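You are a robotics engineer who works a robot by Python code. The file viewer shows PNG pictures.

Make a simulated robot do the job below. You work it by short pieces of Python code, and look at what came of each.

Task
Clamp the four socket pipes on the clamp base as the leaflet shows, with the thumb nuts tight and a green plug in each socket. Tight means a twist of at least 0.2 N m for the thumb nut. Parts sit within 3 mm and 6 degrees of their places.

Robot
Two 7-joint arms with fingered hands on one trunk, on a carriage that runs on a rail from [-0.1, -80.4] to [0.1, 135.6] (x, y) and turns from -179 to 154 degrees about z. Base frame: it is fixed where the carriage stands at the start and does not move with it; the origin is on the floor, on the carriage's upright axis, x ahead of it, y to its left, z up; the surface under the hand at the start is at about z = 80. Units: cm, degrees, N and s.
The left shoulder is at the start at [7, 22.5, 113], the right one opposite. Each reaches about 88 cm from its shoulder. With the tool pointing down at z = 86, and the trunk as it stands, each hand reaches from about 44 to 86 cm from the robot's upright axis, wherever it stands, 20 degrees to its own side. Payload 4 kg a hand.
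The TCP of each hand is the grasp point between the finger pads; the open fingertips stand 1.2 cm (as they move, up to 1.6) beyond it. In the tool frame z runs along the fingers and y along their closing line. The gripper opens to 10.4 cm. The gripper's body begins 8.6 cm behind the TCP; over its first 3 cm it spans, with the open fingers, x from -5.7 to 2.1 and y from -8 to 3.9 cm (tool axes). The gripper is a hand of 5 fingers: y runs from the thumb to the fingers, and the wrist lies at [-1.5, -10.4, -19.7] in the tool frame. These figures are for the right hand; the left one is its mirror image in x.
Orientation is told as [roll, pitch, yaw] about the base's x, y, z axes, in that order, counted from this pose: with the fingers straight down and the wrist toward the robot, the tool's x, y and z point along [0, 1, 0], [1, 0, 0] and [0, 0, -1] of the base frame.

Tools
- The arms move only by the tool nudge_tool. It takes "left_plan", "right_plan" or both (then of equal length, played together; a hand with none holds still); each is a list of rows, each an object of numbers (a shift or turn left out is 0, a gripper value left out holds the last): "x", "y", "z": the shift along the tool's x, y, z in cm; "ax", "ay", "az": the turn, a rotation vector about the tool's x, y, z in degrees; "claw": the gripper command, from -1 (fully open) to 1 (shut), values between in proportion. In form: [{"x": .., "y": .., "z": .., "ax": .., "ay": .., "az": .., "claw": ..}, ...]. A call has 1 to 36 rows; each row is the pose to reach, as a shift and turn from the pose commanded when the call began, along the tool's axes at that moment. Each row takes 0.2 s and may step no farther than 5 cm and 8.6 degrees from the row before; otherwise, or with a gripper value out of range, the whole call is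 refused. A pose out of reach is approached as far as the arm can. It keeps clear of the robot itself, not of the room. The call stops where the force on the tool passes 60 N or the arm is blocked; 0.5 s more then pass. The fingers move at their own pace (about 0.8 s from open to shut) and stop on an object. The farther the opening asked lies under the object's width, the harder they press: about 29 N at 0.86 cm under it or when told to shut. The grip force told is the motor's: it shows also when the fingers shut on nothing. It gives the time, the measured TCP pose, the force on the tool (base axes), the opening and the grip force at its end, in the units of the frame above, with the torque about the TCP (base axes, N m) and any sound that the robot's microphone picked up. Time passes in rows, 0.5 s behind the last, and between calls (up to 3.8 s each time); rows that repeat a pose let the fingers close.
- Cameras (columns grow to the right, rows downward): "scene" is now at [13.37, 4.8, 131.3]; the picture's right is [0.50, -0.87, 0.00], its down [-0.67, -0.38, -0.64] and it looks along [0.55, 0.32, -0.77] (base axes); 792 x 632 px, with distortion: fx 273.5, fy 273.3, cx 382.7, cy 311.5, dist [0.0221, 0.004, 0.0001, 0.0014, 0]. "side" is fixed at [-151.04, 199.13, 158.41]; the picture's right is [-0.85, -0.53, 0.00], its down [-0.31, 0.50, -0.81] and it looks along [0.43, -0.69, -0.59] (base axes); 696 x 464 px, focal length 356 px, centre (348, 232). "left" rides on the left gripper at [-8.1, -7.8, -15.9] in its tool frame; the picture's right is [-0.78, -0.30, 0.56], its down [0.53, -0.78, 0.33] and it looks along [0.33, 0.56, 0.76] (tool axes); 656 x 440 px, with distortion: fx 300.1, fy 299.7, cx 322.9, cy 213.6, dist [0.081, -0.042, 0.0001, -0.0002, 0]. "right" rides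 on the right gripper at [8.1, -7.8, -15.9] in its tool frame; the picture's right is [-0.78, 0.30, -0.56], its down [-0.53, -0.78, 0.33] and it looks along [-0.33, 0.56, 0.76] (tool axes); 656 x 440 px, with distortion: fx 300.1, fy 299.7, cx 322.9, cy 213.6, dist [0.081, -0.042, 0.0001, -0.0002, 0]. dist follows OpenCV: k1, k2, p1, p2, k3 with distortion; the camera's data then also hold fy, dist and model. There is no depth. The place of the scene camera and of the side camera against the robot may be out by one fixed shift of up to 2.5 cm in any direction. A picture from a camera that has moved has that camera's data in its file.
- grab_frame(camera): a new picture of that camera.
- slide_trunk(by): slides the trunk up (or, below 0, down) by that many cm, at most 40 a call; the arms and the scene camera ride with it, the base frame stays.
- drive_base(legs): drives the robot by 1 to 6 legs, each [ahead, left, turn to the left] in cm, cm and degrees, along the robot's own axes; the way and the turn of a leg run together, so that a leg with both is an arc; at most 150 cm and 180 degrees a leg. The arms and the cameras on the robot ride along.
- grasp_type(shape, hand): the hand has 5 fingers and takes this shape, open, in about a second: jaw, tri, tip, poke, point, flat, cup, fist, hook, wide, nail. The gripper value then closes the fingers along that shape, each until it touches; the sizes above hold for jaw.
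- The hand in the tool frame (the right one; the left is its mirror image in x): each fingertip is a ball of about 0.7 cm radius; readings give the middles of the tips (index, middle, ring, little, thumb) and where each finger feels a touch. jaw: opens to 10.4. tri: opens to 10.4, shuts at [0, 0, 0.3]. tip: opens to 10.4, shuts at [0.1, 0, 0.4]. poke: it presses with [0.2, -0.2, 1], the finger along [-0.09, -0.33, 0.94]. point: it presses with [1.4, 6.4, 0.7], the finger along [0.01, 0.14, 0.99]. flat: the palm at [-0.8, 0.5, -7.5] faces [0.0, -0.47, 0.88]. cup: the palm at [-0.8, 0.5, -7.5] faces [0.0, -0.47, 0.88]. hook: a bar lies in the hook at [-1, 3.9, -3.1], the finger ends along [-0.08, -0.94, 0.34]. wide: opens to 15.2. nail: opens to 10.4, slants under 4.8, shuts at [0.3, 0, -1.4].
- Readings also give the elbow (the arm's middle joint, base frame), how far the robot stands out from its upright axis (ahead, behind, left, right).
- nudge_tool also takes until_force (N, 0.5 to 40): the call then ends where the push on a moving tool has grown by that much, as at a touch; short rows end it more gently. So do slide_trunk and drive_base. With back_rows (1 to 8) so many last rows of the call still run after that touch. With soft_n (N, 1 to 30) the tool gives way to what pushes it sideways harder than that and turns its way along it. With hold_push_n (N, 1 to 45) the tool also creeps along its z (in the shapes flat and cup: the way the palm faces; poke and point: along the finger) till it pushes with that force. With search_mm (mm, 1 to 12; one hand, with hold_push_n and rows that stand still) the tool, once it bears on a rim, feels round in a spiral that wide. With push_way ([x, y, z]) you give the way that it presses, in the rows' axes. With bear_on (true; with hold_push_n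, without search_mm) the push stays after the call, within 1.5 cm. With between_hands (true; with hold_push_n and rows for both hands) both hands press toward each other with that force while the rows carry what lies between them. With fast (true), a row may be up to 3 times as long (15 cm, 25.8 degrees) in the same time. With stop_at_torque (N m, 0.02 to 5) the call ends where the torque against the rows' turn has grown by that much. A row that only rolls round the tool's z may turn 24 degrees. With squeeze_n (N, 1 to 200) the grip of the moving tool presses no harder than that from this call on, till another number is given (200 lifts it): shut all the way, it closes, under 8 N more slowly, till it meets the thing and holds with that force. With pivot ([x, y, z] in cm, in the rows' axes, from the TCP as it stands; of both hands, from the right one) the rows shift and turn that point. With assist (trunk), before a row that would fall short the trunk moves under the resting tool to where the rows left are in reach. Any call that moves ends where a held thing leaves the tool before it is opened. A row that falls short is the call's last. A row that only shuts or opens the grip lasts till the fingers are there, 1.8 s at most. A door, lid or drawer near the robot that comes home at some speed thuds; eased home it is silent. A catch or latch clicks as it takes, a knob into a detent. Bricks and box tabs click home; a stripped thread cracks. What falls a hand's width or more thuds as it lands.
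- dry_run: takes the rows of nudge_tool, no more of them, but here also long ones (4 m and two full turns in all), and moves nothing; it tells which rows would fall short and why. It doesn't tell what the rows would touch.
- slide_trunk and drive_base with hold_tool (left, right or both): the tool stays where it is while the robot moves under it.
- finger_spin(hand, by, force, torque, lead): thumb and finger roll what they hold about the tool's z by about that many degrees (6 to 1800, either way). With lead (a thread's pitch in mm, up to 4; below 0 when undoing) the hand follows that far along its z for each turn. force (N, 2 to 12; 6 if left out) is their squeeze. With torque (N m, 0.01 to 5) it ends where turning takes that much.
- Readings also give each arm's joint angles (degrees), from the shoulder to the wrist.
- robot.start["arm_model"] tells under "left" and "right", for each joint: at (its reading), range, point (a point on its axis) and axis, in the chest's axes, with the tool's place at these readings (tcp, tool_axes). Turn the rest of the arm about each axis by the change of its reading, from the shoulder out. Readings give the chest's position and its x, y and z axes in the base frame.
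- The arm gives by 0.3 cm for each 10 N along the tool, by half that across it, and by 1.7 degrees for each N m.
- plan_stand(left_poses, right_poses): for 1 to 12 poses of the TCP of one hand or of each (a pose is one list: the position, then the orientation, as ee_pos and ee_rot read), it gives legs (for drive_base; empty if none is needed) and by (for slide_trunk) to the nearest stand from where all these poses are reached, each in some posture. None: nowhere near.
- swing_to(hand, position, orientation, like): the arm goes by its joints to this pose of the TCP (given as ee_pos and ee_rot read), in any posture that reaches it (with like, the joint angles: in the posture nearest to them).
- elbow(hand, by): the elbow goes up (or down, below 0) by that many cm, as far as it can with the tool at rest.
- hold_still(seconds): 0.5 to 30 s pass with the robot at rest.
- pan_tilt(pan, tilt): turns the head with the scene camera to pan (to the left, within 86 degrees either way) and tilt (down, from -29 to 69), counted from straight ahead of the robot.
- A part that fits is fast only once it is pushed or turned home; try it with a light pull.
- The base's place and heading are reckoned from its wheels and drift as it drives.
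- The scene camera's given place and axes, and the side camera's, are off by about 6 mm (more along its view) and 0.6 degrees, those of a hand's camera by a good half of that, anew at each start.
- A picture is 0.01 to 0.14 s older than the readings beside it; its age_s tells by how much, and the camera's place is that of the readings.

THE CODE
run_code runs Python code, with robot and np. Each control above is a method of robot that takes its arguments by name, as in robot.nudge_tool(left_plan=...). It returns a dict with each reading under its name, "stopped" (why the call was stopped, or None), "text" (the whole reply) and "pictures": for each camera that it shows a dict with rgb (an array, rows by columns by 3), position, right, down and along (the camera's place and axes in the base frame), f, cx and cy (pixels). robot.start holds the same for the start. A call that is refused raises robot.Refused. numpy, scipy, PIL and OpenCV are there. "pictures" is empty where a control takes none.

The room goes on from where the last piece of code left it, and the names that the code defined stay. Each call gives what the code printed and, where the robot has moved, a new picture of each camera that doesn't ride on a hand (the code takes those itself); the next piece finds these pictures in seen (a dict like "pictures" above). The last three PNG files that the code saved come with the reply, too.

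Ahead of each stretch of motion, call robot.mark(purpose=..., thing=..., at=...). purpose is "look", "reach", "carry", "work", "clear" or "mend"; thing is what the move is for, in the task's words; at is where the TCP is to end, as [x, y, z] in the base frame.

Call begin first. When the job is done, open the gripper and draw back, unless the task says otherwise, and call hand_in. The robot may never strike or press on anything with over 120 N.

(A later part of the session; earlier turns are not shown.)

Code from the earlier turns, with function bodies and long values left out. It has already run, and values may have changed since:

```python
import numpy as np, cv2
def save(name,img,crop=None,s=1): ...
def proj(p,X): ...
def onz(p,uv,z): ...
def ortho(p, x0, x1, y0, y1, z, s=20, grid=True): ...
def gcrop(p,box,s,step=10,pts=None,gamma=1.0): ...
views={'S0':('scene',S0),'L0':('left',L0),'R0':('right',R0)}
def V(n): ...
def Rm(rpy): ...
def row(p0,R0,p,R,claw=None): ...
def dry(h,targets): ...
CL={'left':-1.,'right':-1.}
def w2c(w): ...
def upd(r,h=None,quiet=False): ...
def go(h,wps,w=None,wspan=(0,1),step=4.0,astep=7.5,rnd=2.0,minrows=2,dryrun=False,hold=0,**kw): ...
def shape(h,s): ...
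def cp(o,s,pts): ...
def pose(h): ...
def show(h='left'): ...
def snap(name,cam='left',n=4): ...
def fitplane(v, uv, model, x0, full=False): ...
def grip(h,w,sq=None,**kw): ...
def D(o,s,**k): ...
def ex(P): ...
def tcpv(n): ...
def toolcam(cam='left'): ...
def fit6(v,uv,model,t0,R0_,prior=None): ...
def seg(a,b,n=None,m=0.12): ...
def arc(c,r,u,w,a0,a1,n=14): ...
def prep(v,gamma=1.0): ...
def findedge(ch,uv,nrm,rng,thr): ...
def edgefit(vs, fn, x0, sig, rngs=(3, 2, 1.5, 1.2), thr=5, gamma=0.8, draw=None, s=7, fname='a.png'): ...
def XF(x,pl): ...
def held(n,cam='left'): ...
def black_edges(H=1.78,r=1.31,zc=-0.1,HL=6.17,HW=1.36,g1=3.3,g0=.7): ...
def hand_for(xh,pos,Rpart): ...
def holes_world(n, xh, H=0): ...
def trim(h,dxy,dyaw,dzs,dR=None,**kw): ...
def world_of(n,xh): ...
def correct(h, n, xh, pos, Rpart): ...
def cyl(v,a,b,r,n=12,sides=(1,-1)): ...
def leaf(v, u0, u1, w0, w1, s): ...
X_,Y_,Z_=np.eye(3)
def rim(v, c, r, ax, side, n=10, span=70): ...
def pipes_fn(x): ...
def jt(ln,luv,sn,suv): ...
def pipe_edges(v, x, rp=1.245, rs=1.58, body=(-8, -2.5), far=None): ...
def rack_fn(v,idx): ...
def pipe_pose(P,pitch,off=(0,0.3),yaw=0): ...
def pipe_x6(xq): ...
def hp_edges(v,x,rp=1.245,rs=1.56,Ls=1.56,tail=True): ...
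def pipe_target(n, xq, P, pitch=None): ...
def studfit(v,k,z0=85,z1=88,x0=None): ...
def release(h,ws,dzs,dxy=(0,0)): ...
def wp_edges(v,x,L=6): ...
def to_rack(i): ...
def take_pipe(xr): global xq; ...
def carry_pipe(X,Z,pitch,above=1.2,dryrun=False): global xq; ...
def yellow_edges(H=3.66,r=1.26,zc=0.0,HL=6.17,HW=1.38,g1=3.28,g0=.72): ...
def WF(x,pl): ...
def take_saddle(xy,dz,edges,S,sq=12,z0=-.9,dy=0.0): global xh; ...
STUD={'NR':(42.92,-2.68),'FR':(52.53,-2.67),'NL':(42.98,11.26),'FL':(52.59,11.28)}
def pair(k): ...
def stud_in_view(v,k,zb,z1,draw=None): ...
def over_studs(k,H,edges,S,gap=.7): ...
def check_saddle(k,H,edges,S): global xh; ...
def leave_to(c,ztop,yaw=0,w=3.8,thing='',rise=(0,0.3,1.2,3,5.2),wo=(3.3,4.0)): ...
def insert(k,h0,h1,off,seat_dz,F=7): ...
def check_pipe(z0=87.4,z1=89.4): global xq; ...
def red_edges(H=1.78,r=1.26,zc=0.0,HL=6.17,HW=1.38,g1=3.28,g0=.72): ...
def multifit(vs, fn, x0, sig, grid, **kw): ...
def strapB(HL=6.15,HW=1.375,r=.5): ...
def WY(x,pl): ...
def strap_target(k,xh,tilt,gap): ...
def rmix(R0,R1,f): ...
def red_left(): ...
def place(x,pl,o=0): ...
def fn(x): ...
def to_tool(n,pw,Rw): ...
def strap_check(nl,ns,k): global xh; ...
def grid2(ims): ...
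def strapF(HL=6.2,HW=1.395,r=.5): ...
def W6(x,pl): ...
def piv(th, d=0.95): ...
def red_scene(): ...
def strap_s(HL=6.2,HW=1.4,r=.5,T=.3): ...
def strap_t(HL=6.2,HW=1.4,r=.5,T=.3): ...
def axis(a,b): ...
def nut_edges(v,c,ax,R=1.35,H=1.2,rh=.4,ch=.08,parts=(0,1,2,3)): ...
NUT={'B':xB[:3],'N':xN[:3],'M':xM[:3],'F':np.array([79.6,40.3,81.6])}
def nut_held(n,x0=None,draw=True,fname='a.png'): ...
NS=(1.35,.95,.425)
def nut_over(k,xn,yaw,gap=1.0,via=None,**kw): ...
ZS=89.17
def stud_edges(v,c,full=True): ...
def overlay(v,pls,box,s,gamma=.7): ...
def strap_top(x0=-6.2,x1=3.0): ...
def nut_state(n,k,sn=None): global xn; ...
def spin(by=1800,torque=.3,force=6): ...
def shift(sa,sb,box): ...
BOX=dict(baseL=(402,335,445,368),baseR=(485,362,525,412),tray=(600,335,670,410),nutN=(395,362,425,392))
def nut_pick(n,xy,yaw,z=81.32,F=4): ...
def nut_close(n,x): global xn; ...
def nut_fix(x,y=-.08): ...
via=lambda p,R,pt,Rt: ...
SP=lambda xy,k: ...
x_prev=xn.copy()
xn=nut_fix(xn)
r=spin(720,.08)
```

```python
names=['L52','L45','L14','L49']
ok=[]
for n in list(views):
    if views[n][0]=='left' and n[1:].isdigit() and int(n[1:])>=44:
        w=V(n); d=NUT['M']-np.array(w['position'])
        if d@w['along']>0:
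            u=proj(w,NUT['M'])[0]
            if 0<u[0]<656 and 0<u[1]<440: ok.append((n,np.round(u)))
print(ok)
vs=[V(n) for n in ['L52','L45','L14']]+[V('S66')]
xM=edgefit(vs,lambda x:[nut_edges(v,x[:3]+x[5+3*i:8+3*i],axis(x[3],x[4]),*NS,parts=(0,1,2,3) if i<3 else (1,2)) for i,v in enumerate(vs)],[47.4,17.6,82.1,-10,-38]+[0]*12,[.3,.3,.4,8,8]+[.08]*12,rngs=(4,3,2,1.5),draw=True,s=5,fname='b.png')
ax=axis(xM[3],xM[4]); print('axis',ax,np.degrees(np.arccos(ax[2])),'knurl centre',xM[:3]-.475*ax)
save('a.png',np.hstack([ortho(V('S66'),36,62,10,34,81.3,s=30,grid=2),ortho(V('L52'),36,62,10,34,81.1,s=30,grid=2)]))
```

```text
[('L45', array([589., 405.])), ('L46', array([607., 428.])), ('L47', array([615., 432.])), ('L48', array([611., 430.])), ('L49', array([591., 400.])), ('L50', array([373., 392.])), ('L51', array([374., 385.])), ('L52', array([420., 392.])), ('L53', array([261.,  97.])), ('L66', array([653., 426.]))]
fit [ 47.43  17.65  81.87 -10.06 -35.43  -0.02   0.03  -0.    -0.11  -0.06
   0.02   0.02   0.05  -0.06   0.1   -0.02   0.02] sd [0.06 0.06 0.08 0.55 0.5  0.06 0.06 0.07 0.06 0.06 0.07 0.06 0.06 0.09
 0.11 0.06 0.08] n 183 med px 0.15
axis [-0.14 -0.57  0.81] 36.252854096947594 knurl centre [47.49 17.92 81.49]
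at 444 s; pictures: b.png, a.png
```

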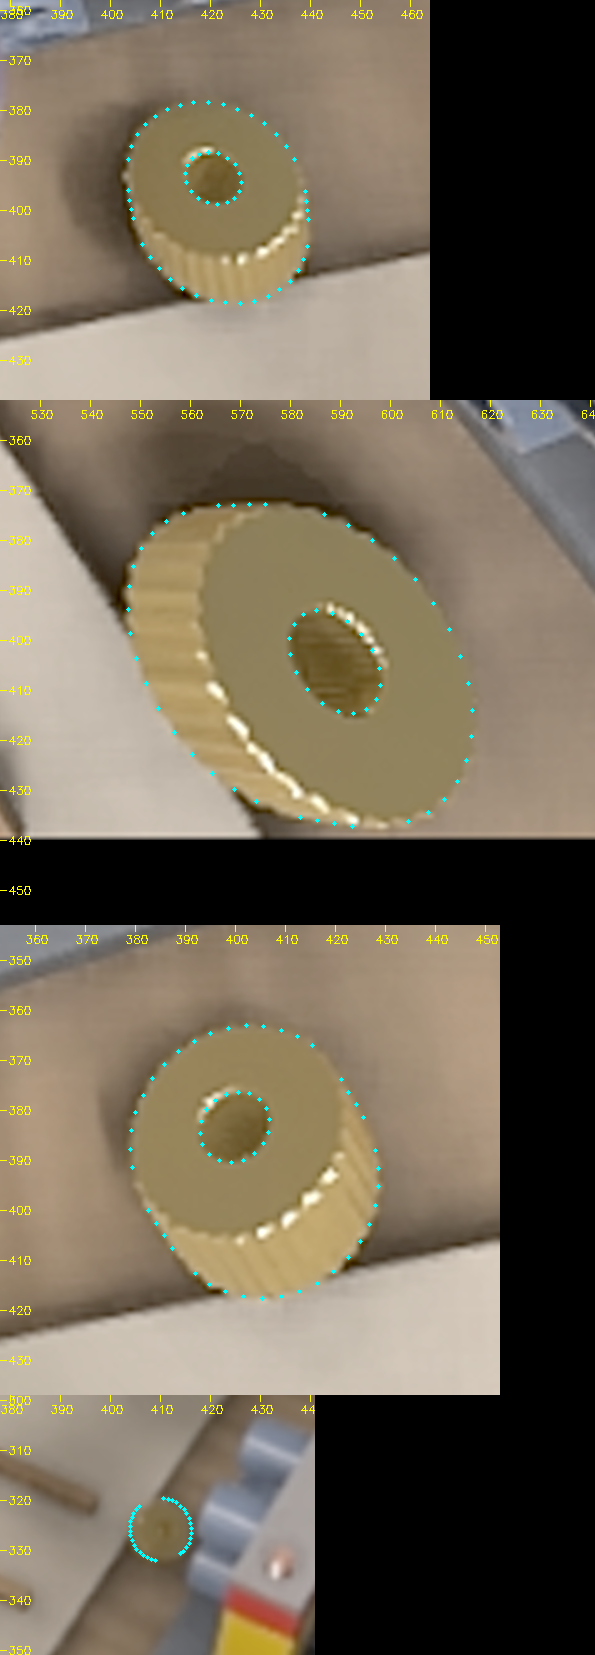

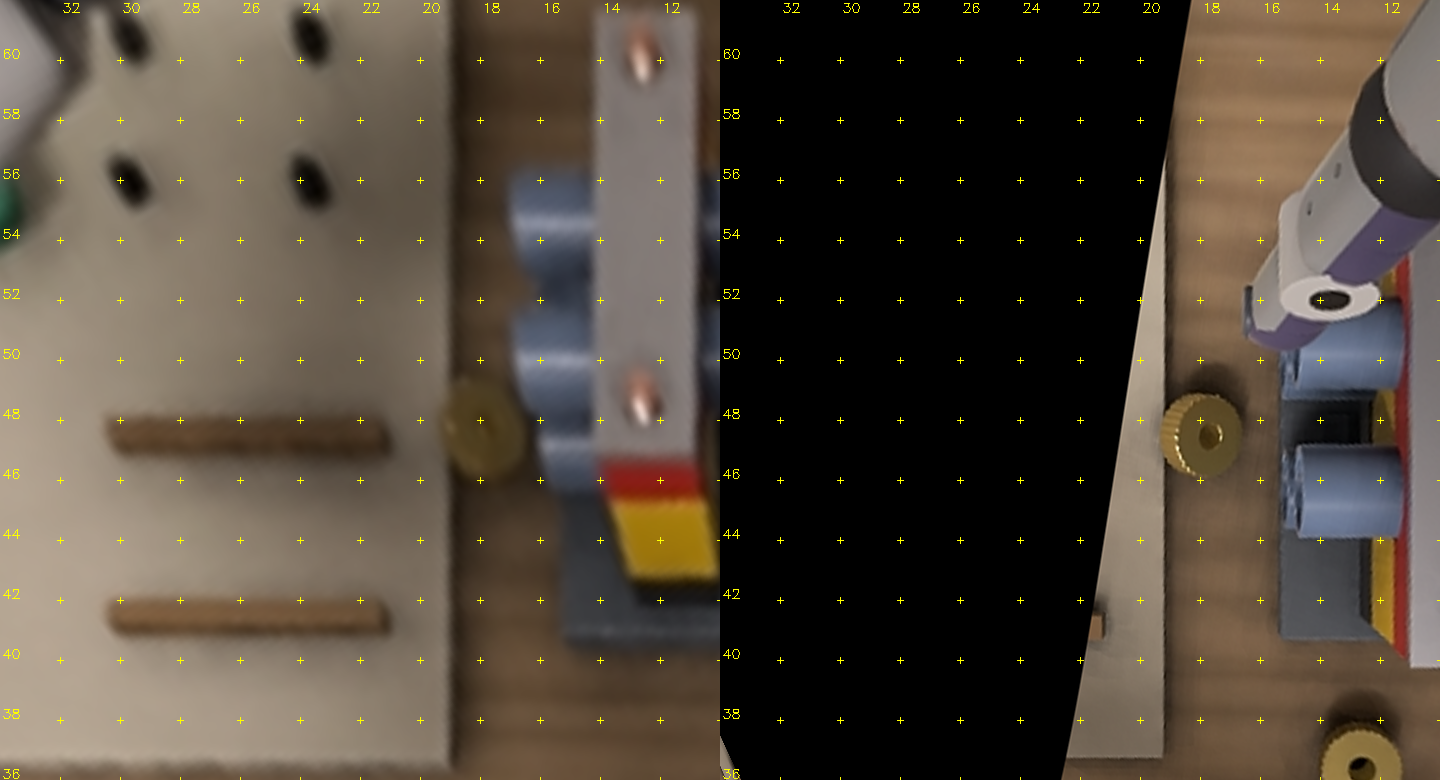

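```python
kc=xM[:3]-.475*ax; Rt=Rm([-11,0,-9]); TIPC=np.array([-.08,-.08,.15]); g=kc-Rt@TIPC
robot.mark(purpose='clear',thing='thumb nut',at=[42.9,-2.7,93.0])
r=release('left',[3.7],[0,.8,2.2]); 
robot.mark(purpose='reach',thing='thumb nut',at=[float(q) for q in g])
p,R=pose('left')
W=[(p+[.5,2,1.8],rmix(R,Rt,.12)),(np.array([46,13,95]),rmix(R,Rt,.75)),(g-Rt[:,2]*10.5+[0,.3,0],Rt),(g-Rt[:,2]*3.6,Rt)]
r=go('left',W,step=3.2,astep=8,rnd=2.5,hold=1)
print(r['left_fingertips'])
v=snap('L67',n=6); s=snap('S67','scene',6); show()
x=edgefit([v],lambda x:[nut_edges(v,x[:3],axis(x[3],x[4]),*NS)],xM[:5],[.3,.3,.08,3,3],rngs=(5,3,2,1.5),draw=(260,150,480,350),s=5)
u=proj(s,[47.5,18,86])[0].astype(int); save('b.png',gcrop(s,(u[0]-50,u[1]-55,u[0]+50,u[1]+45),9,gamma=0.7))
```

```text
t 445.5 stop: None | pos [42.79, -2.93, 92.56] rot [0.1, -0.5, -139.2] F [0.3, 0.1, -0.9] T [0.02, 0.01, -0.01] w 3.46 grip 0.1
t 449.9 stop: None | pos [47.6, 18.84, 85.08] rot [-10.9, 0.0, -8.9] F [0.5, -0.1, 0.0] T [0.05, 0.0, 0.03] w 3.46 grip 0.0
[[0.03, 2.5, 0.37], [0.78, -0.44, -4.64], [2.47, -0.71, -5.49], [3.58, -0.81, -6.13], [-0.04, -2.6, 0.27]]
settled [47.5  18.86 84.91] [-10.95   0.07  -9.  ]
fit [ 47.35  17.66  81.71  -9.61 -34.36] sd [0.03 0.02 0.07 1.27 1.24] n 58 med px 0.10
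at 450 s; pictures: scene, side, a.png, b.png
```

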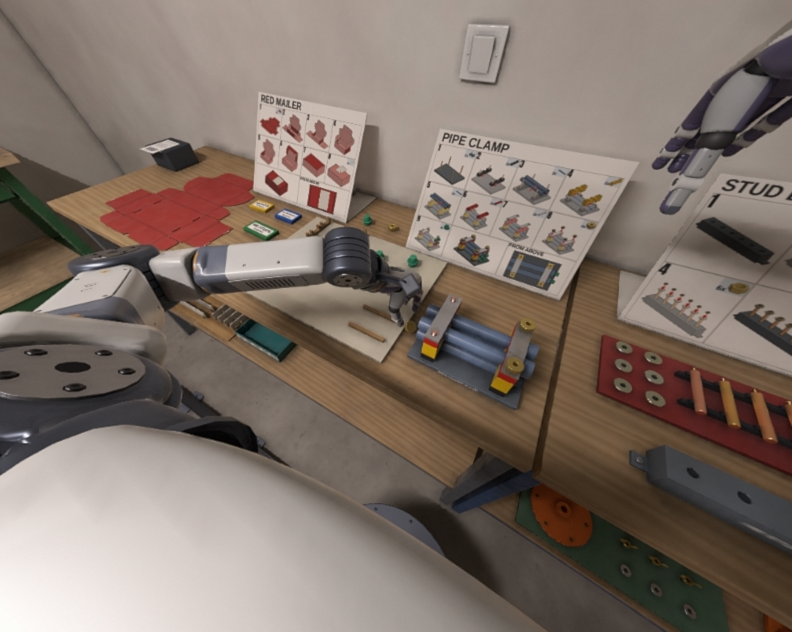

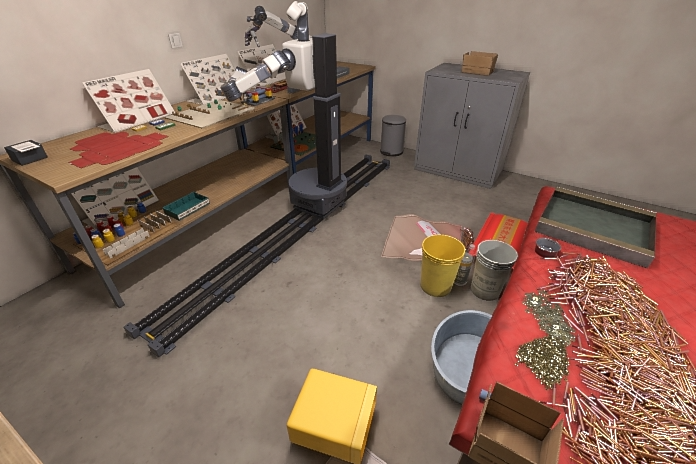

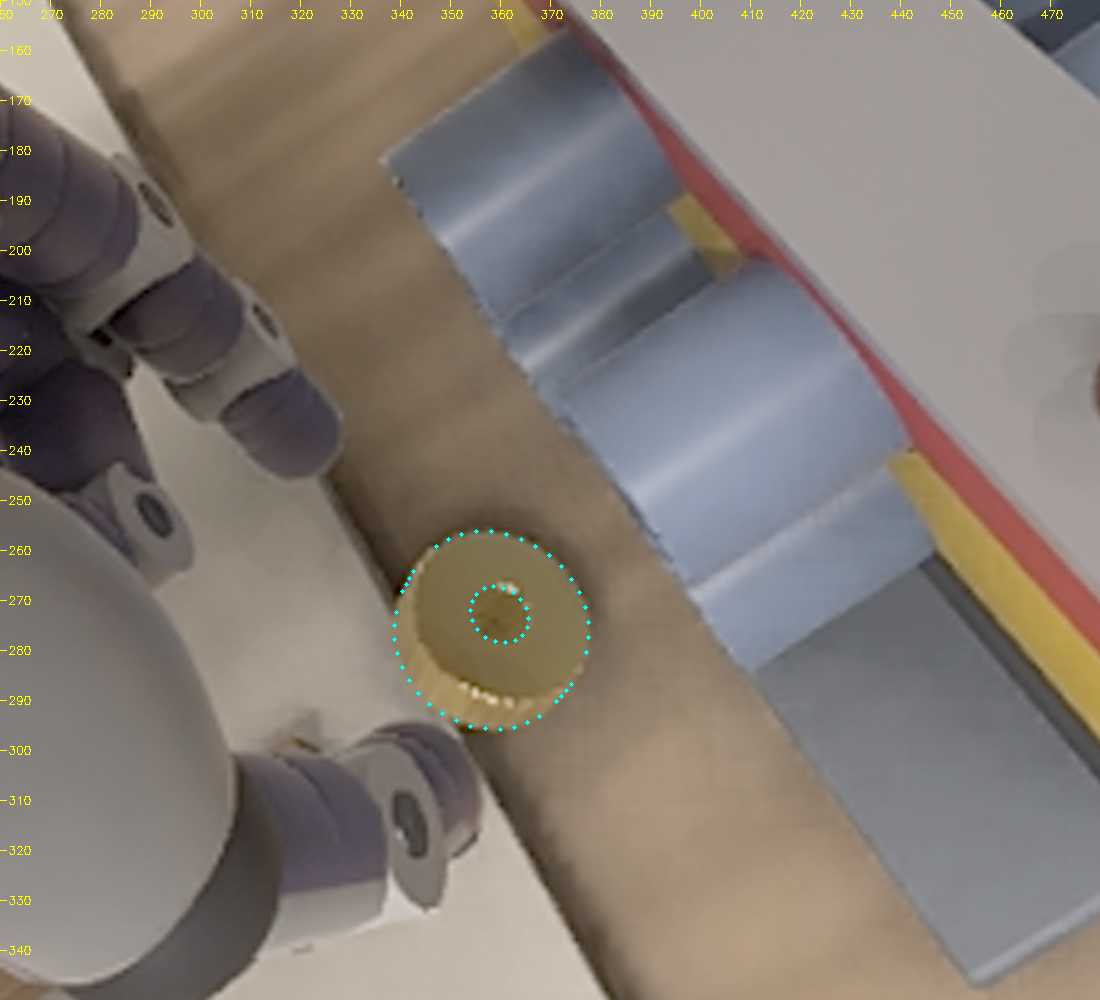

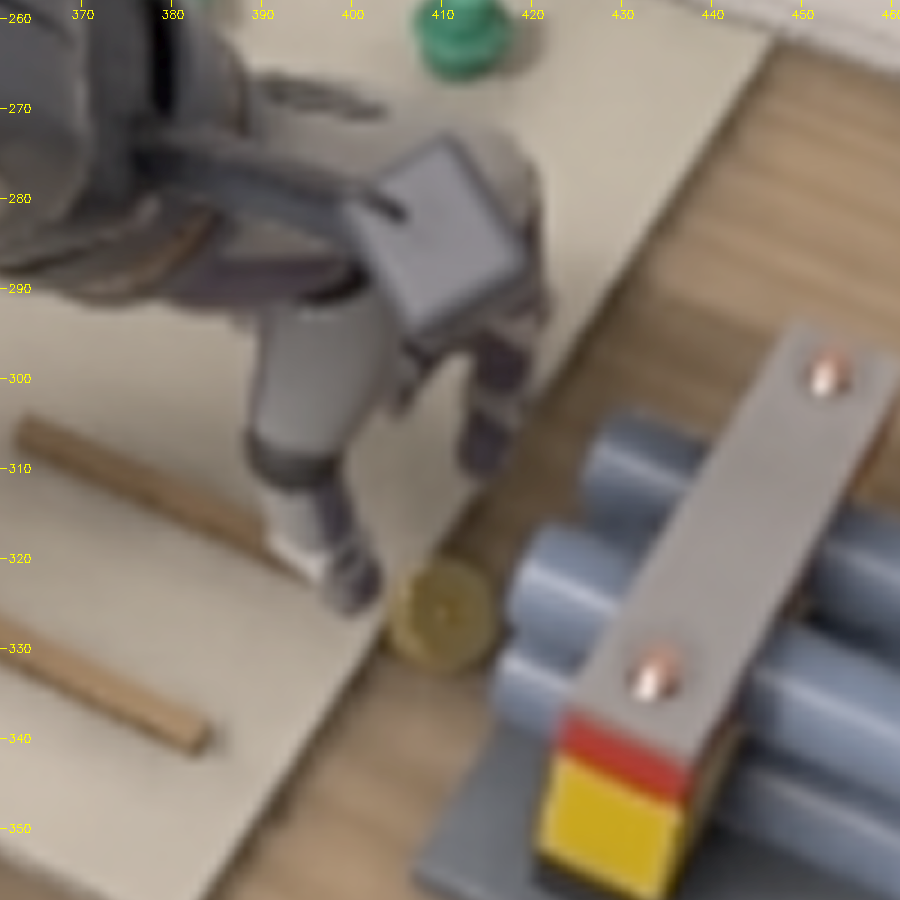

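```python
kc=np.array([47.39,17.91,81.44]); g=kc-Rt@TIPC
r=go('left',[(g-Rt[:,2]*2,Rt),(g,Rt)],step=.8,rnd=.3,hold=1,until_force=4); print(r.get('left_touch'))
v=snap('L68',n=6); show()
x=edgefit([v],lambda x:[nut_edges(v,x[:3],axis(x[3],x[4]),*NS)],[47.33,17.64,81.8,-10,-35],[.3,.3,.05,2,2],rngs=(5,3,2,1.5),draw=(270,200,390,320),s=7)
p,R=tcpv('L68'); kt=R.T@(x[:3]-.475*axis(x[3],x[4])-p); print(kt)
```

```text
t 451.8 stop: None | pos [47.72, 18.12, 81.76] rot [-11.0, 0.0, -8.9] F [-0.8, 1.0, -0.3] T [-0.03, -0.01, 0.01] w 3.46 grip 0.1
[None, None, None, None, [0.78, -2.62, 0.76]]
settled [47.71 18.11 81.82] [-10.98   0.02  -8.9 ]
fit [ 47.44  17.64  81.87 -10.41 -34.  ] sd [0.02 0.01 0.05 1.34 1.07] n 53 med px 0.09
[-0.17 -0.17  0.38]
at 452 s; pictures: scene, side, a.png
```

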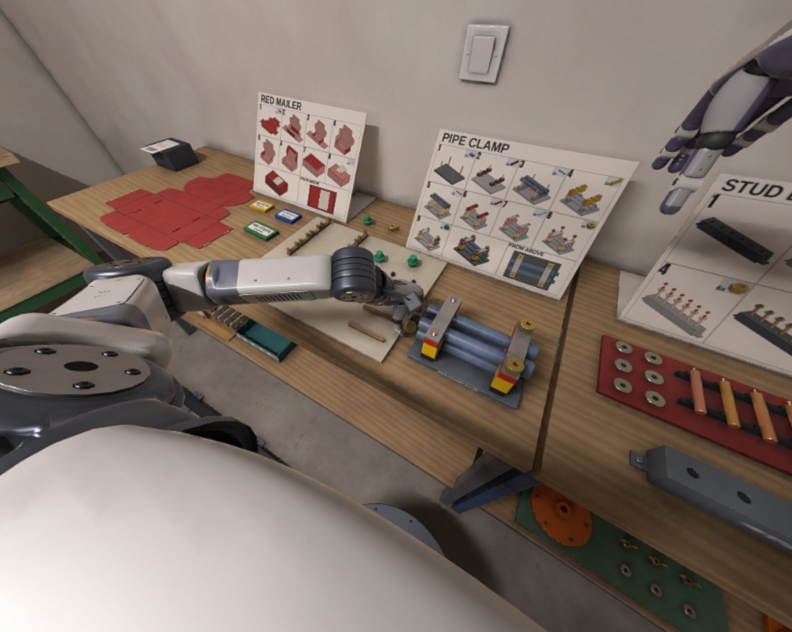

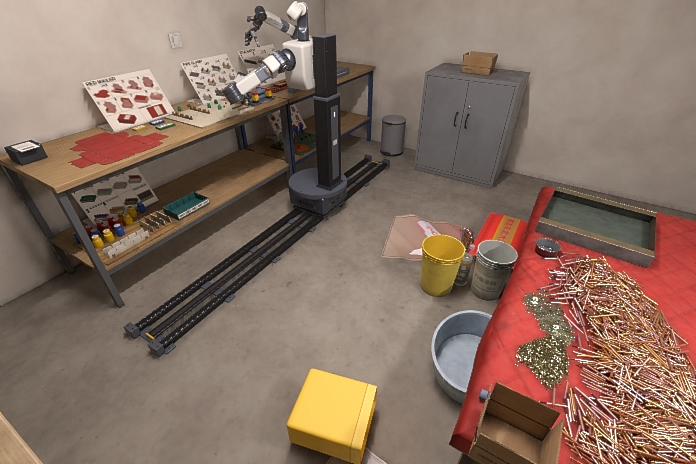

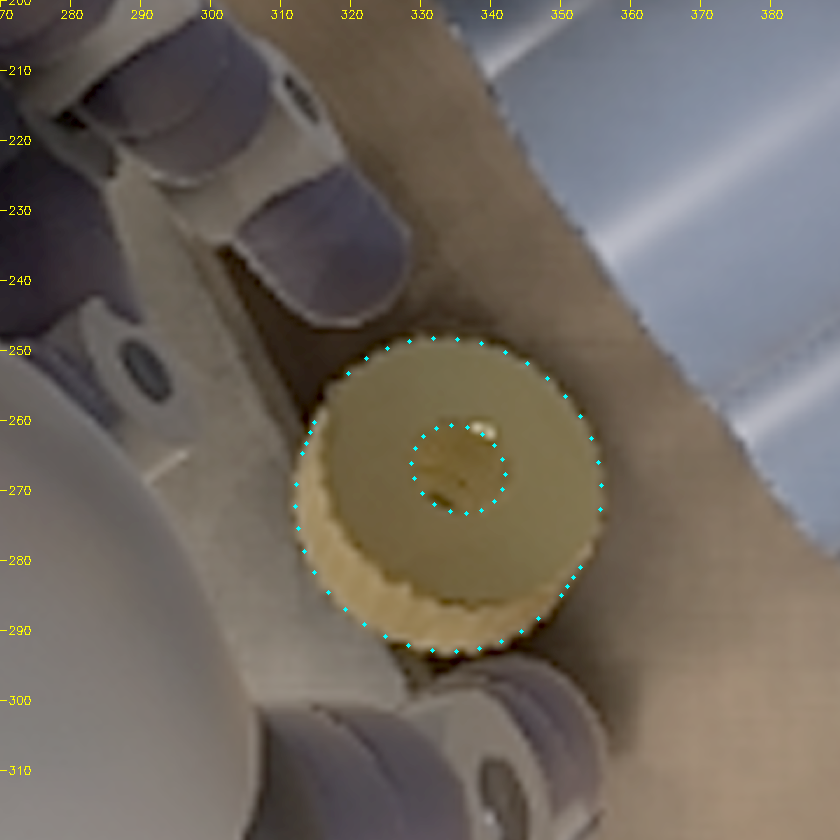

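```python
d=dict(x=-.14,y=-.08,z=.15)
r=upd(robot.nudge_tool(left_plan=[d]+[dict(d,claw=1)]*4,squeeze_n=8),'left'); CL['left']=1.
print(r.get('left_touch')); v=snap('L69',n=6); show()
x=edgefit([v],lambda x:[nut_edges(v,x[:3],axis(x[3],x[4]),*NS,parts=(0,1,3))],x,[.3,.3,.05,6,6],rngs=(5,3,2,1.5),draw=(270,200,390,320),s=7)
p,R=tcpv('L69'); at=R.T@axis(x[3],x[4]); kt=R.T@(x[:3]-.475*axis(x[3],x[4])-p); print(kt,at)
for roll in (-35,-40,-46): print(roll,dry('left',[[49,19.5,84.5,-20,0,-9],[51.7,21.3,81.9,roll,0,-9],[51.7,21.3,82.1,0,0,-9]])[:200])
```

```text
t 453.6 stop: None | pos [47.48, 18.03, 81.6] rot [-10.9, 0.0, -8.9] F [-0.1, 0.9, 0.2] T [-0.02, 0.0, 0.0] w 2.12 grip 8.2
[[-0.02, 1.18, 0.39], None, None, None, [-0.03, -1.43, 0.27]]
settled [47.4  17.97 81.72] [-10.89   0.07  -9.01]
fit [ 47.32  17.71  81.87  -5.45 -34.04] sd [0.03 0.02 0.04 1.67 1.47] n 38 med px 0.08
[ 0.04 -0.04  0.24] [-0.71  0.01 -0.7 ]
-35 every row is in reach
left fingertips at the last pose, as now bent (base frame): [[53.6, 20.9, 81.5], [51.6, 22.1, 87.4], [51.6, 23.8, 88.2], [51.7, 24.9, 88.8], [50.0, 21.5, 81.6]]
-40 every row is in reach
left fingertips at the last pose, as now bent (base frame): [[53.6, 20.9, 81.5], [51.6, 22.1, 87.4], [51.6, 23.8, 88.2], [51.7, 24.9, 88.8], [50.0, 21.5, 81.6]]
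-46 every row is in reach
left fingertips at the last pose, as now bent (base frame): [[53.6, 20.9, 81.5], [51.6, 22.1, 87.4], [51.6, 23.8, 88.2], [51.7, 24.9, 88.8], [50.0, 21.5, 81.6]]
at 454 s; pictures: scene, side, a.png
```

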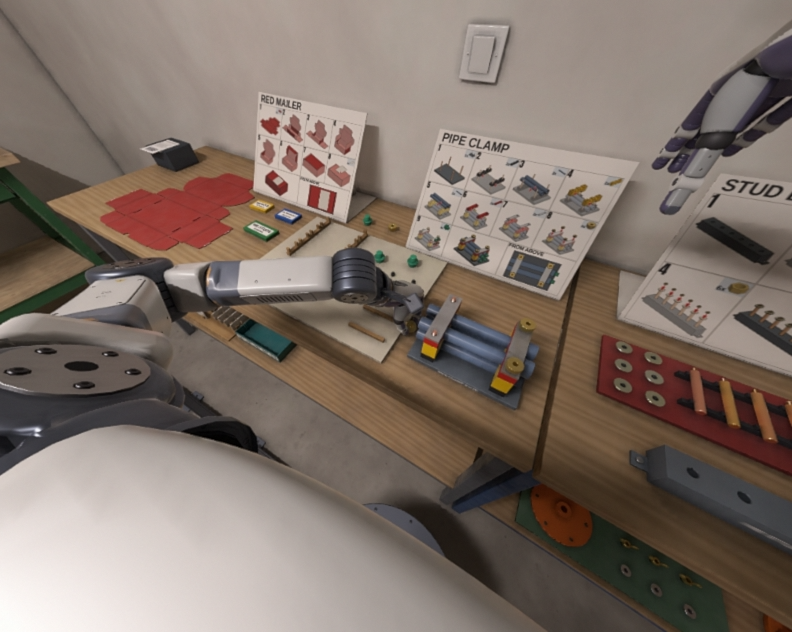

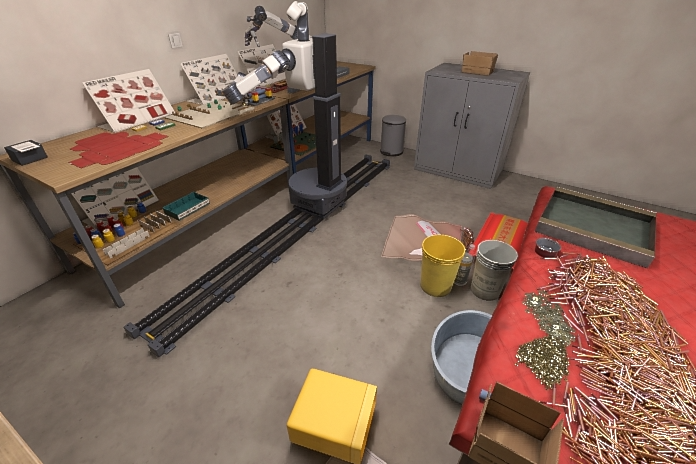

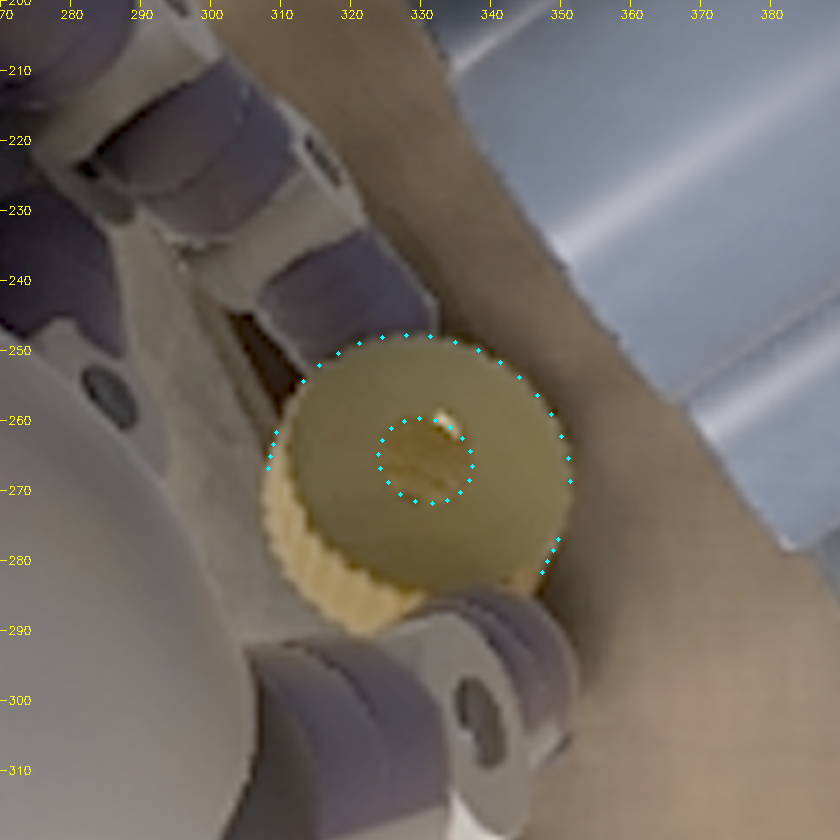

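```python
robot.mark(purpose='carry',thing='thumb nut',at=[51.7,21.4,82.3])
p,R=pose('left'); Rs=Rm([-32,0,-9]); gs=np.array([51.7,21.3,82.18])-Rs@kt
W=[(p+[0,.2,2.2],rmix(R,Rs,.2)),(gs+[-.8,-.5,1.9],rmix(R,Rs,.9)),(gs+[0,0,.8],Rs)]
r=go('left',W,step=1.8,astep=6,rnd=1)
r=trim('left',(gs-pose('left')[0])[:2],0,[-.3,-.55,-.75,-.95,-1.15],until_force=2); print(r.get('left_touch'))
v=snap('L70',n=6); show()
x=edgefit([v],lambda x:[nut_edges(v,x[:3],axis(x[3],x[4]),*NS,parts=(0,1,3))],[*(tcpv('L70')[0]+tcpv('L70')[1]@(kt+.475*at)),-2,-13],[.3,.3,.1,6,6],rngs=(5,3,2,1.5),draw=(270,200,390,320),s=7)
```

```text
t 455.3 stop: None | pos [52.05, 21.32, 83.07] rot [-32.0, -0.1, -8.8] F [-0.2, -1.0, -0.6] T [0.0, 0.0, 0.03] w 2.12 grip 8.0
t 456.8 stop: stopped in row 5 (left hand): the force on the tool changed by as much as was asked; the commanded pose now lies on the row's line, as far along as the tool got | pos [51.8, 21.41, 82.28] rot [-32.0, -0.1, -8.8] F [0.5, 0.7, -0.1] T [-0.02, 0.06, -0.01] w 2.09 grip 8.0
[[0.05, 1.22, 0.39], None, None, None, [0.0, -1.37, 0.34]]
settled [51.78 21.26 82.41] [-32.02  -0.31  -8.78]
fit [51.72 21.11 82.67 -0.58 -6.56] sd [0.04 0.02 0.08 1.28 1.1 ] n 42 med px 0.15
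at 457 s; pictures: scene, side, a.png
```

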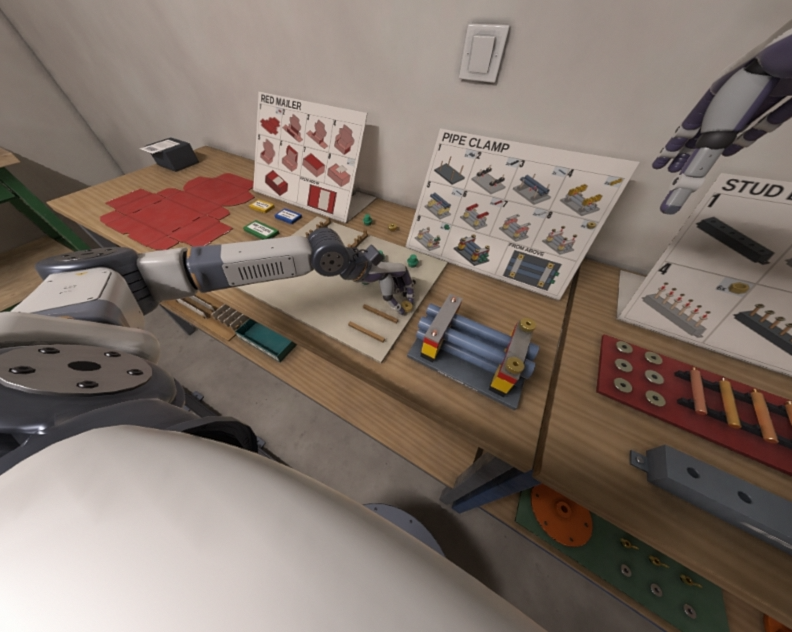

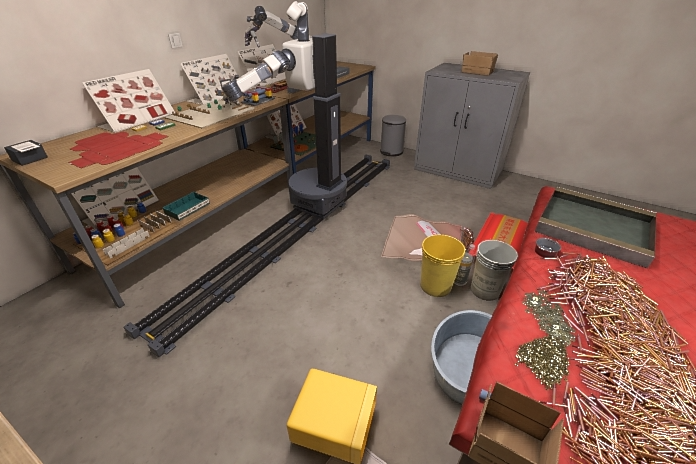

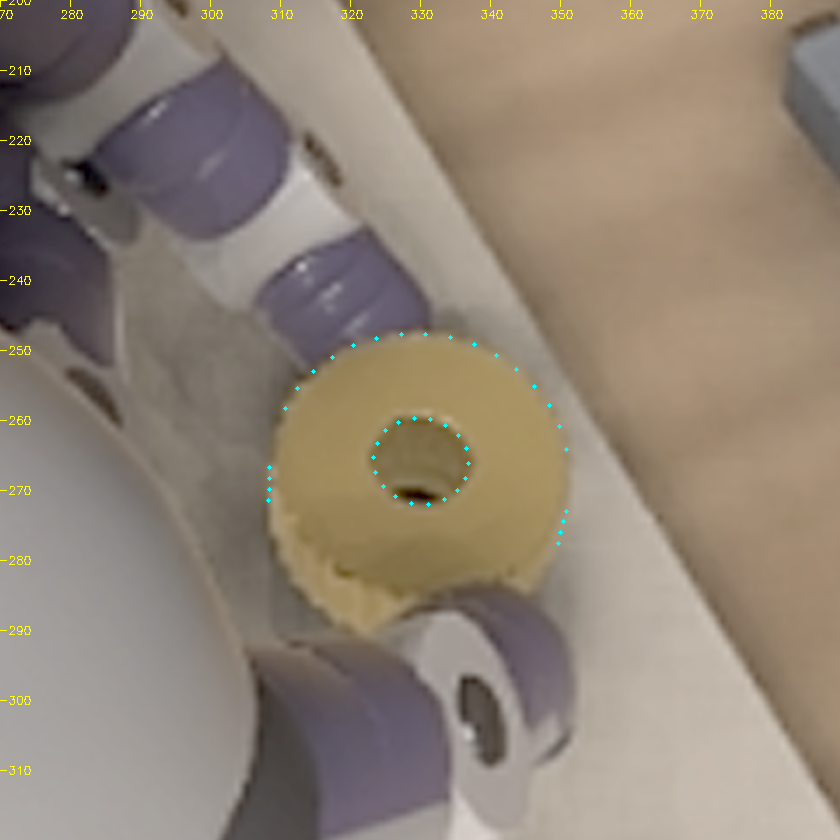

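```python
robot.mark(purpose='reach',thing='thumb nut',at=[51.75,21.3,82.2])
p,R=pose('left'); Rt=Rm([0,0,-9]); g=np.array([51.72,21.23,82.25])+Rt@[.03,.05,0]
rows=[row(p,R,p,R,w2c(3.7))]*2+[row(p,R,p+(g-p)*f,rmix(R,Rt,f),w2c(3.7)) for f in (.15,.35,.57,.8,1,1)]
r=upd(robot.nudge_tool(left_plan=rows),'left'); CL['left']=w2c(3.7); print(r.get('left_touch'))
v=snap('L71',n=6); show(); t=held('L71')
p,R=tcpv('L71')
xw=edgefit([v],lambda x:[nut_edges(v,x[:3],Z_,*NS)],[51.72,21.23,82.47],[.3,.3,.03],rngs=(5,3,2,1.5),draw=(270,200,390,320),s=7); x=R.T@(xw-p); print(x)
```

```text
t 459.4 stop: None | pos [51.69, 21.23, 82.19] rot [-0.2, 0.1, -9.0] F [0.0, -1.5, 0.6] T [0.01, 0.0, 0.02] w 3.78 grip 0.0
[[-0.36, 2.8, 1.25], None, None, None, None]
settled [51.61 21.25 82.17] [-0.14  0.18 -9.07]
fit [51.66 21.21 82.53] sd [0.03 0.02 0.06] n 56 med px 0.16
[-0.04  0.05 -0.37]
at 459 s; pictures: scene, side, a.png
```

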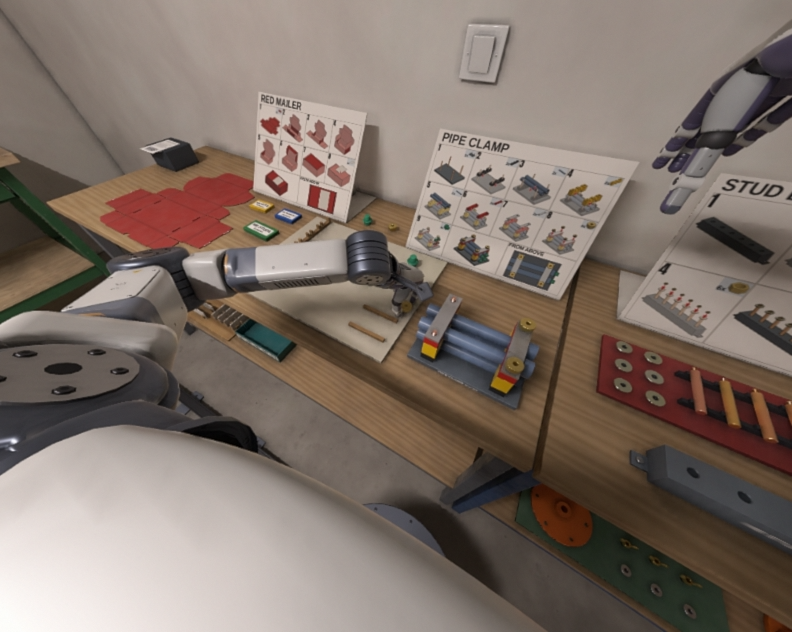

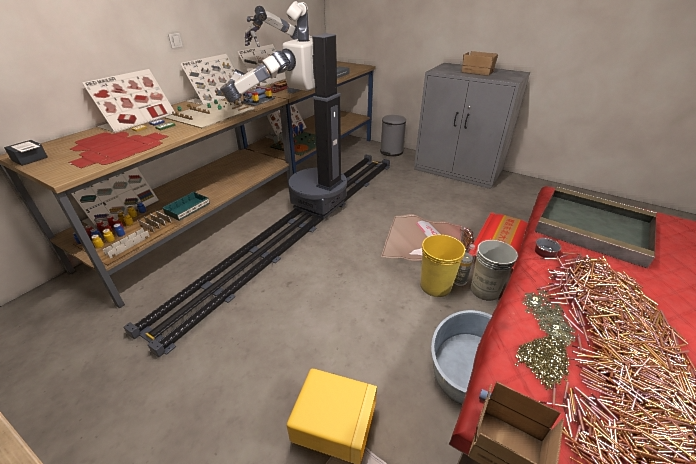

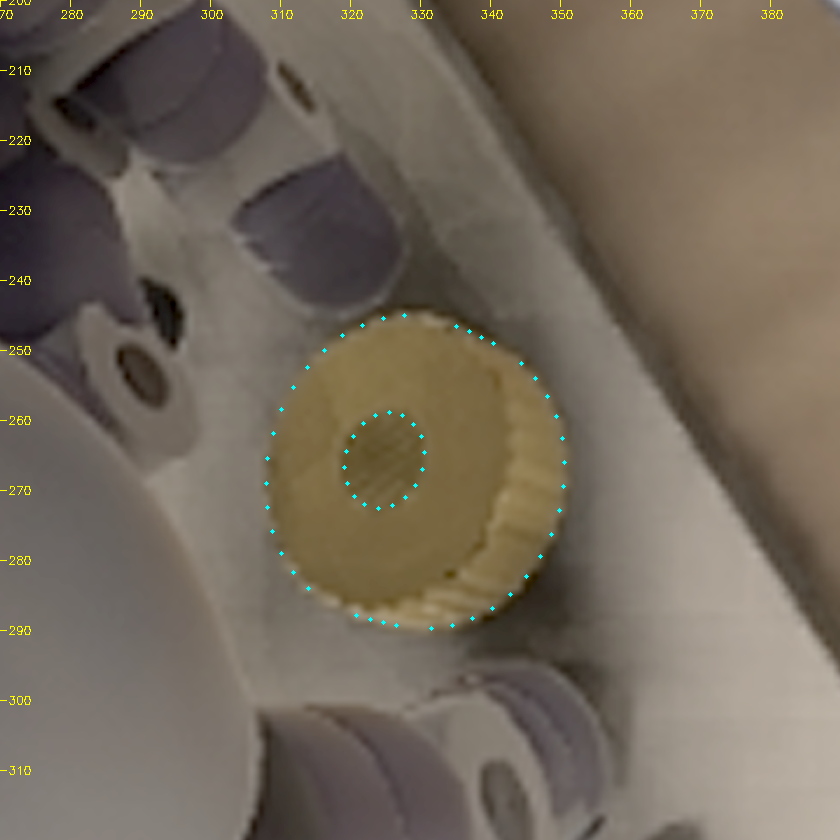

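```python
r=nut_close('L72',x); xn=nut_fix(xn); print(xn)
def hover_check(nl,k):
    global xn
    v=snap(nl,n=8); s=snap('S'+nl[1:],'scene',8); show(); x0=nut_held(nl,xn,draw=False); xn=nut_fix(x0); print(xn)
    pn,Rn=world_of(nl,np.r_[xn[:3],0,0,0]); axw=Rn@axis(xn[3],xn[4]); print('nut top',pn,'axis',axw,'stud',STUD[k])
    c,a=pair(k[1])
    save('a.png',overlay(v,[stud_edges(v,STUD[k],False)+(stud_edges(v,STUD['N'+k[1]]) if k[0]=='F' else []),WF([*c,ZS,a],strap_top(x1=6)),nut_edges(v,pn,-axw,*NS)],(290,220,400,320) if k[0]=='N' else (295,235,540,335),9 if k[0]=='N' else 6.5))
    u=proj(s,[*STUD[k],91])[0].astype(int); save('b.png',overlay(s,[stud_edges(s,STUD[k]),nut_edges(s,pn,-axw,*NS),WF([*c,ZS,a],strap_top(x1=6))],(u[0]-28,u[1]-25,u[0]+28,u[1]+30),15))
    return v,s,pn
if abs(xn[3])<5 and abs(xn[4])<5 and r['left_grip_force']>6:
    via=lambda p,R,pt,Rt:[(p+[0,0,9.3],rmix(R,Rt,.35)),(np.array([52.3,15.5,94.0]),rmix(R,Rt,.85)),(np.r_[pt[:2],pt[2]+1.6],Rt)]
    r=nut_over('FL',xn,-60,via=via); print(r.get('left_touch'))
    v,s,pn=hover_check('L73','FL')
```

```text
t 460.9 stop: None | pos [51.83, 21.34, 82.22] rot [-0.3, 0.2, -9.0] F [0.1, 0.4, 0.0] T [0.03, -0.04, 0.02] w 2.35 grip 8.3
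[[-0.08, 1.4, 0.48], None, None, None, [0.0, -1.29, 0.26]]
fit [-0.17 -0.   -0.51 -2.12 -0.99] sd [0.04 0.05 0.11 1.49 1.6 ] n 50 med px 0.11
[-0.25 -0.08 -0.66 -2.12 -0.99]
t 463.7 stop: None | pos [52.94, 11.26, 91.54] rot [0.1, 0.3, -59.9] F [-0.5, -0.2, -0.8] T [-0.05, -0.01, -0.01] w 2.34 grip 7.6
[[-0.12, 1.33, 0.4], None, None, None, [0.08, -1.33, 0.29]]
settled [52.75 11.35 91.6 ] [  0.06   0.17 -59.98]
fit [-0.1   0.13 -0.22  3.51  0.61] sd [0.04 0.04 0.08 1.01 1.2 ] n 50 med px 0.13
[-0.31 -0.08 -0.63  3.51  0.61]
nut top [52.44 11.26 92.23] axis [ 0.06  0.02 -1.  ] stud (52.59, 11.28)
at 464 s; pictures: scene, side, a.png, b.png
```

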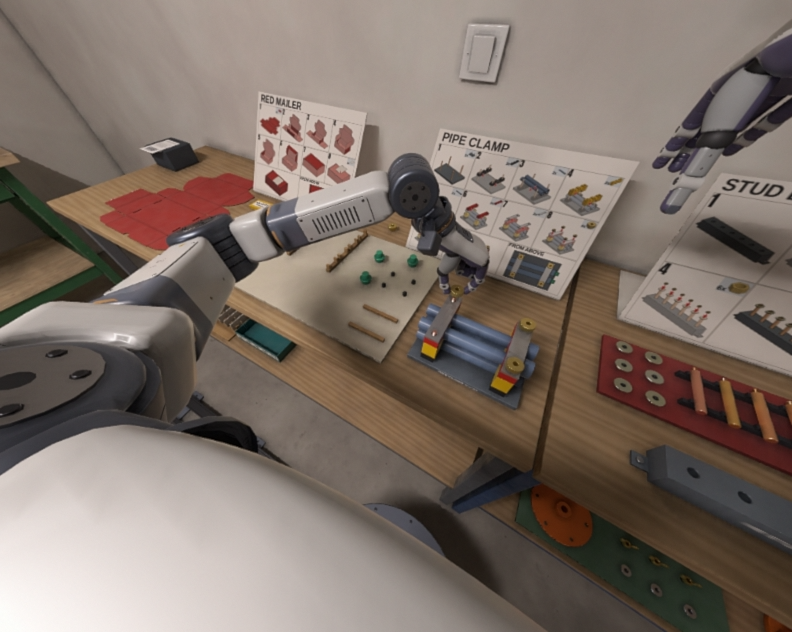

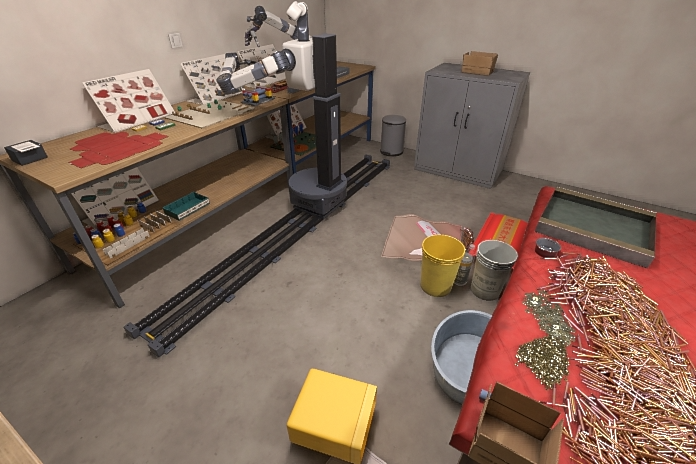

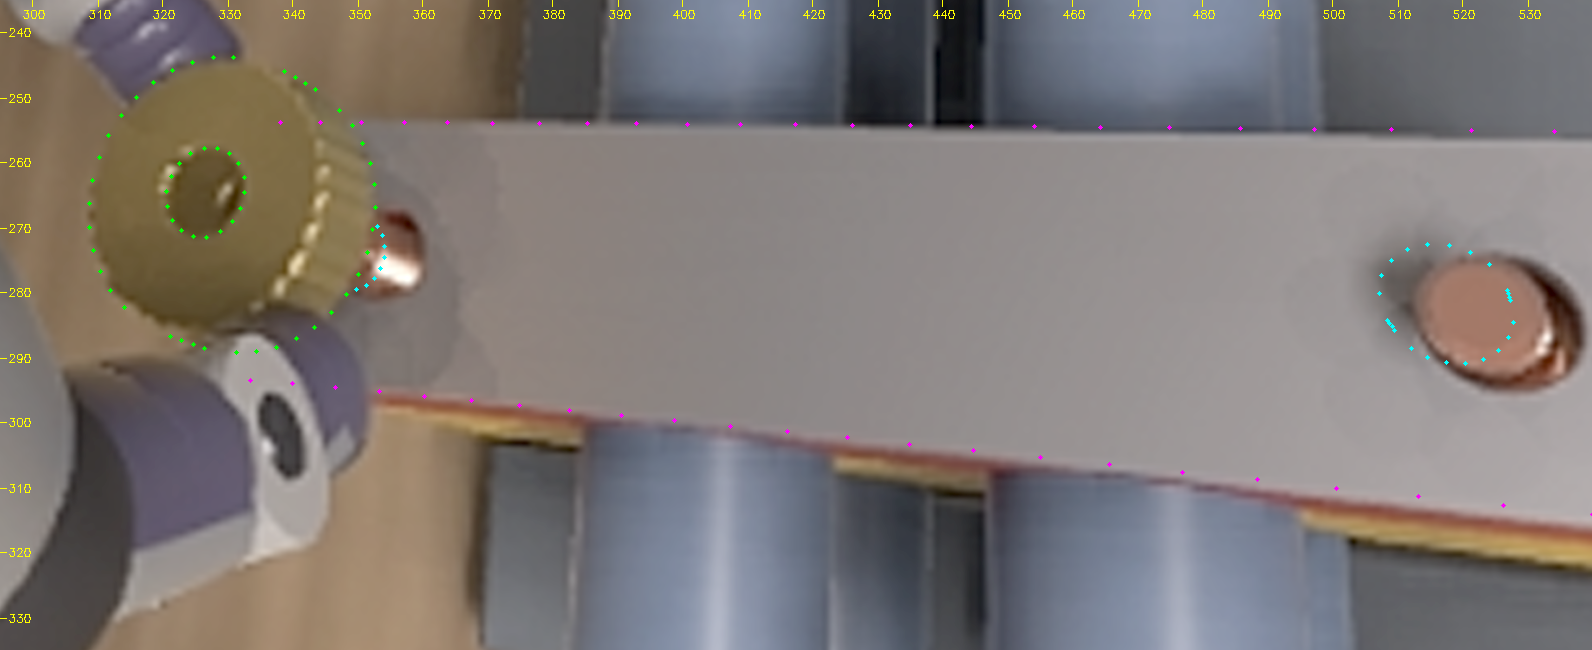

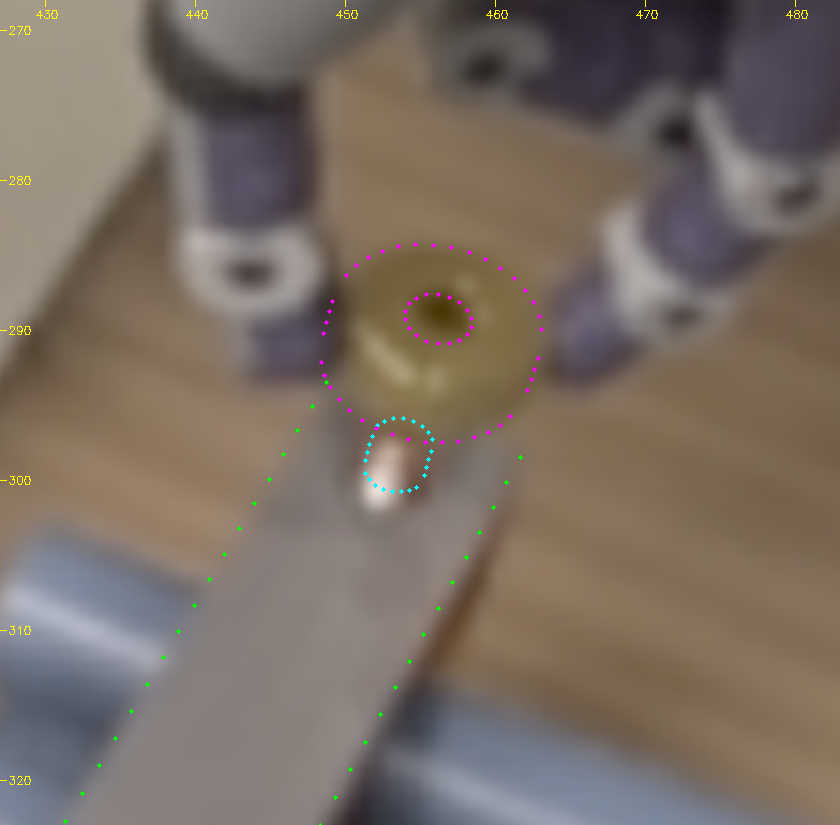

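```python
def stud_top(v,c,z=89.85): return [arc(np.r_[c,z],.33,X_,Y_,0,340,18)]
c,a=pair('L')
xs_=edgefit([v],lambda x:[WF(x,strap_top(x1=3.5))],[c[0]-.3,c[1],89.2,a],[.3,.3,.1,1],rngs=(4,3,2,1.5))
uv=cp((295,235),6.5,[(1478,311)])[0]; print('NL top',onz(v,uv,89.85),onz(v,uv,90.0))
uv=cp((295,235),6.5,[(425,255),(393,298),(398,210)]); print('FL base',[onz(v,q,89.2) for q in uv])
xn=nut_fix(xn,.03); pn,Rn=world_of('L73',np.r_[xn[:3],0,0,0]); print(xn,pn)
for k,b in BOX.items(): print(k,shift('S52','S73',b)) if k in('baseL','tray') else 0
q=np.array([52.25,11.24])
save('a.png',overlay(v,[stud_edges(v,q,False),[arc(np.r_[q,89.2],.5,X_,Y_,90,270,10)],WF(xs_,strap_top(x1=6))],(335,245,385,305),12))
save('b.png',gcrop(v,(490,245,590,335),9,gamma=.7))
```

```text
fit [47.47 11.33 89.33 -0.38] sd [0.   0.01 0.04 0.05] n 58 med px 0.05
NL top [[42.76 11.36 89.85]] [[42.76 11.39 90.  ]]
FL base [array([[51.69, 11.28, 89.2 ]]), array([[52.02, 11.74, 89.2 ]]), array([[52.06, 10.83, 89.2 ]])]
[-0.2   0.03 -0.41  3.51  0.61] [52.59 11.22 92.02]
baseL [-0.19  0.12]
tray [-0.28  0.15]
at 464 s; pictures: a.png, b.png
```

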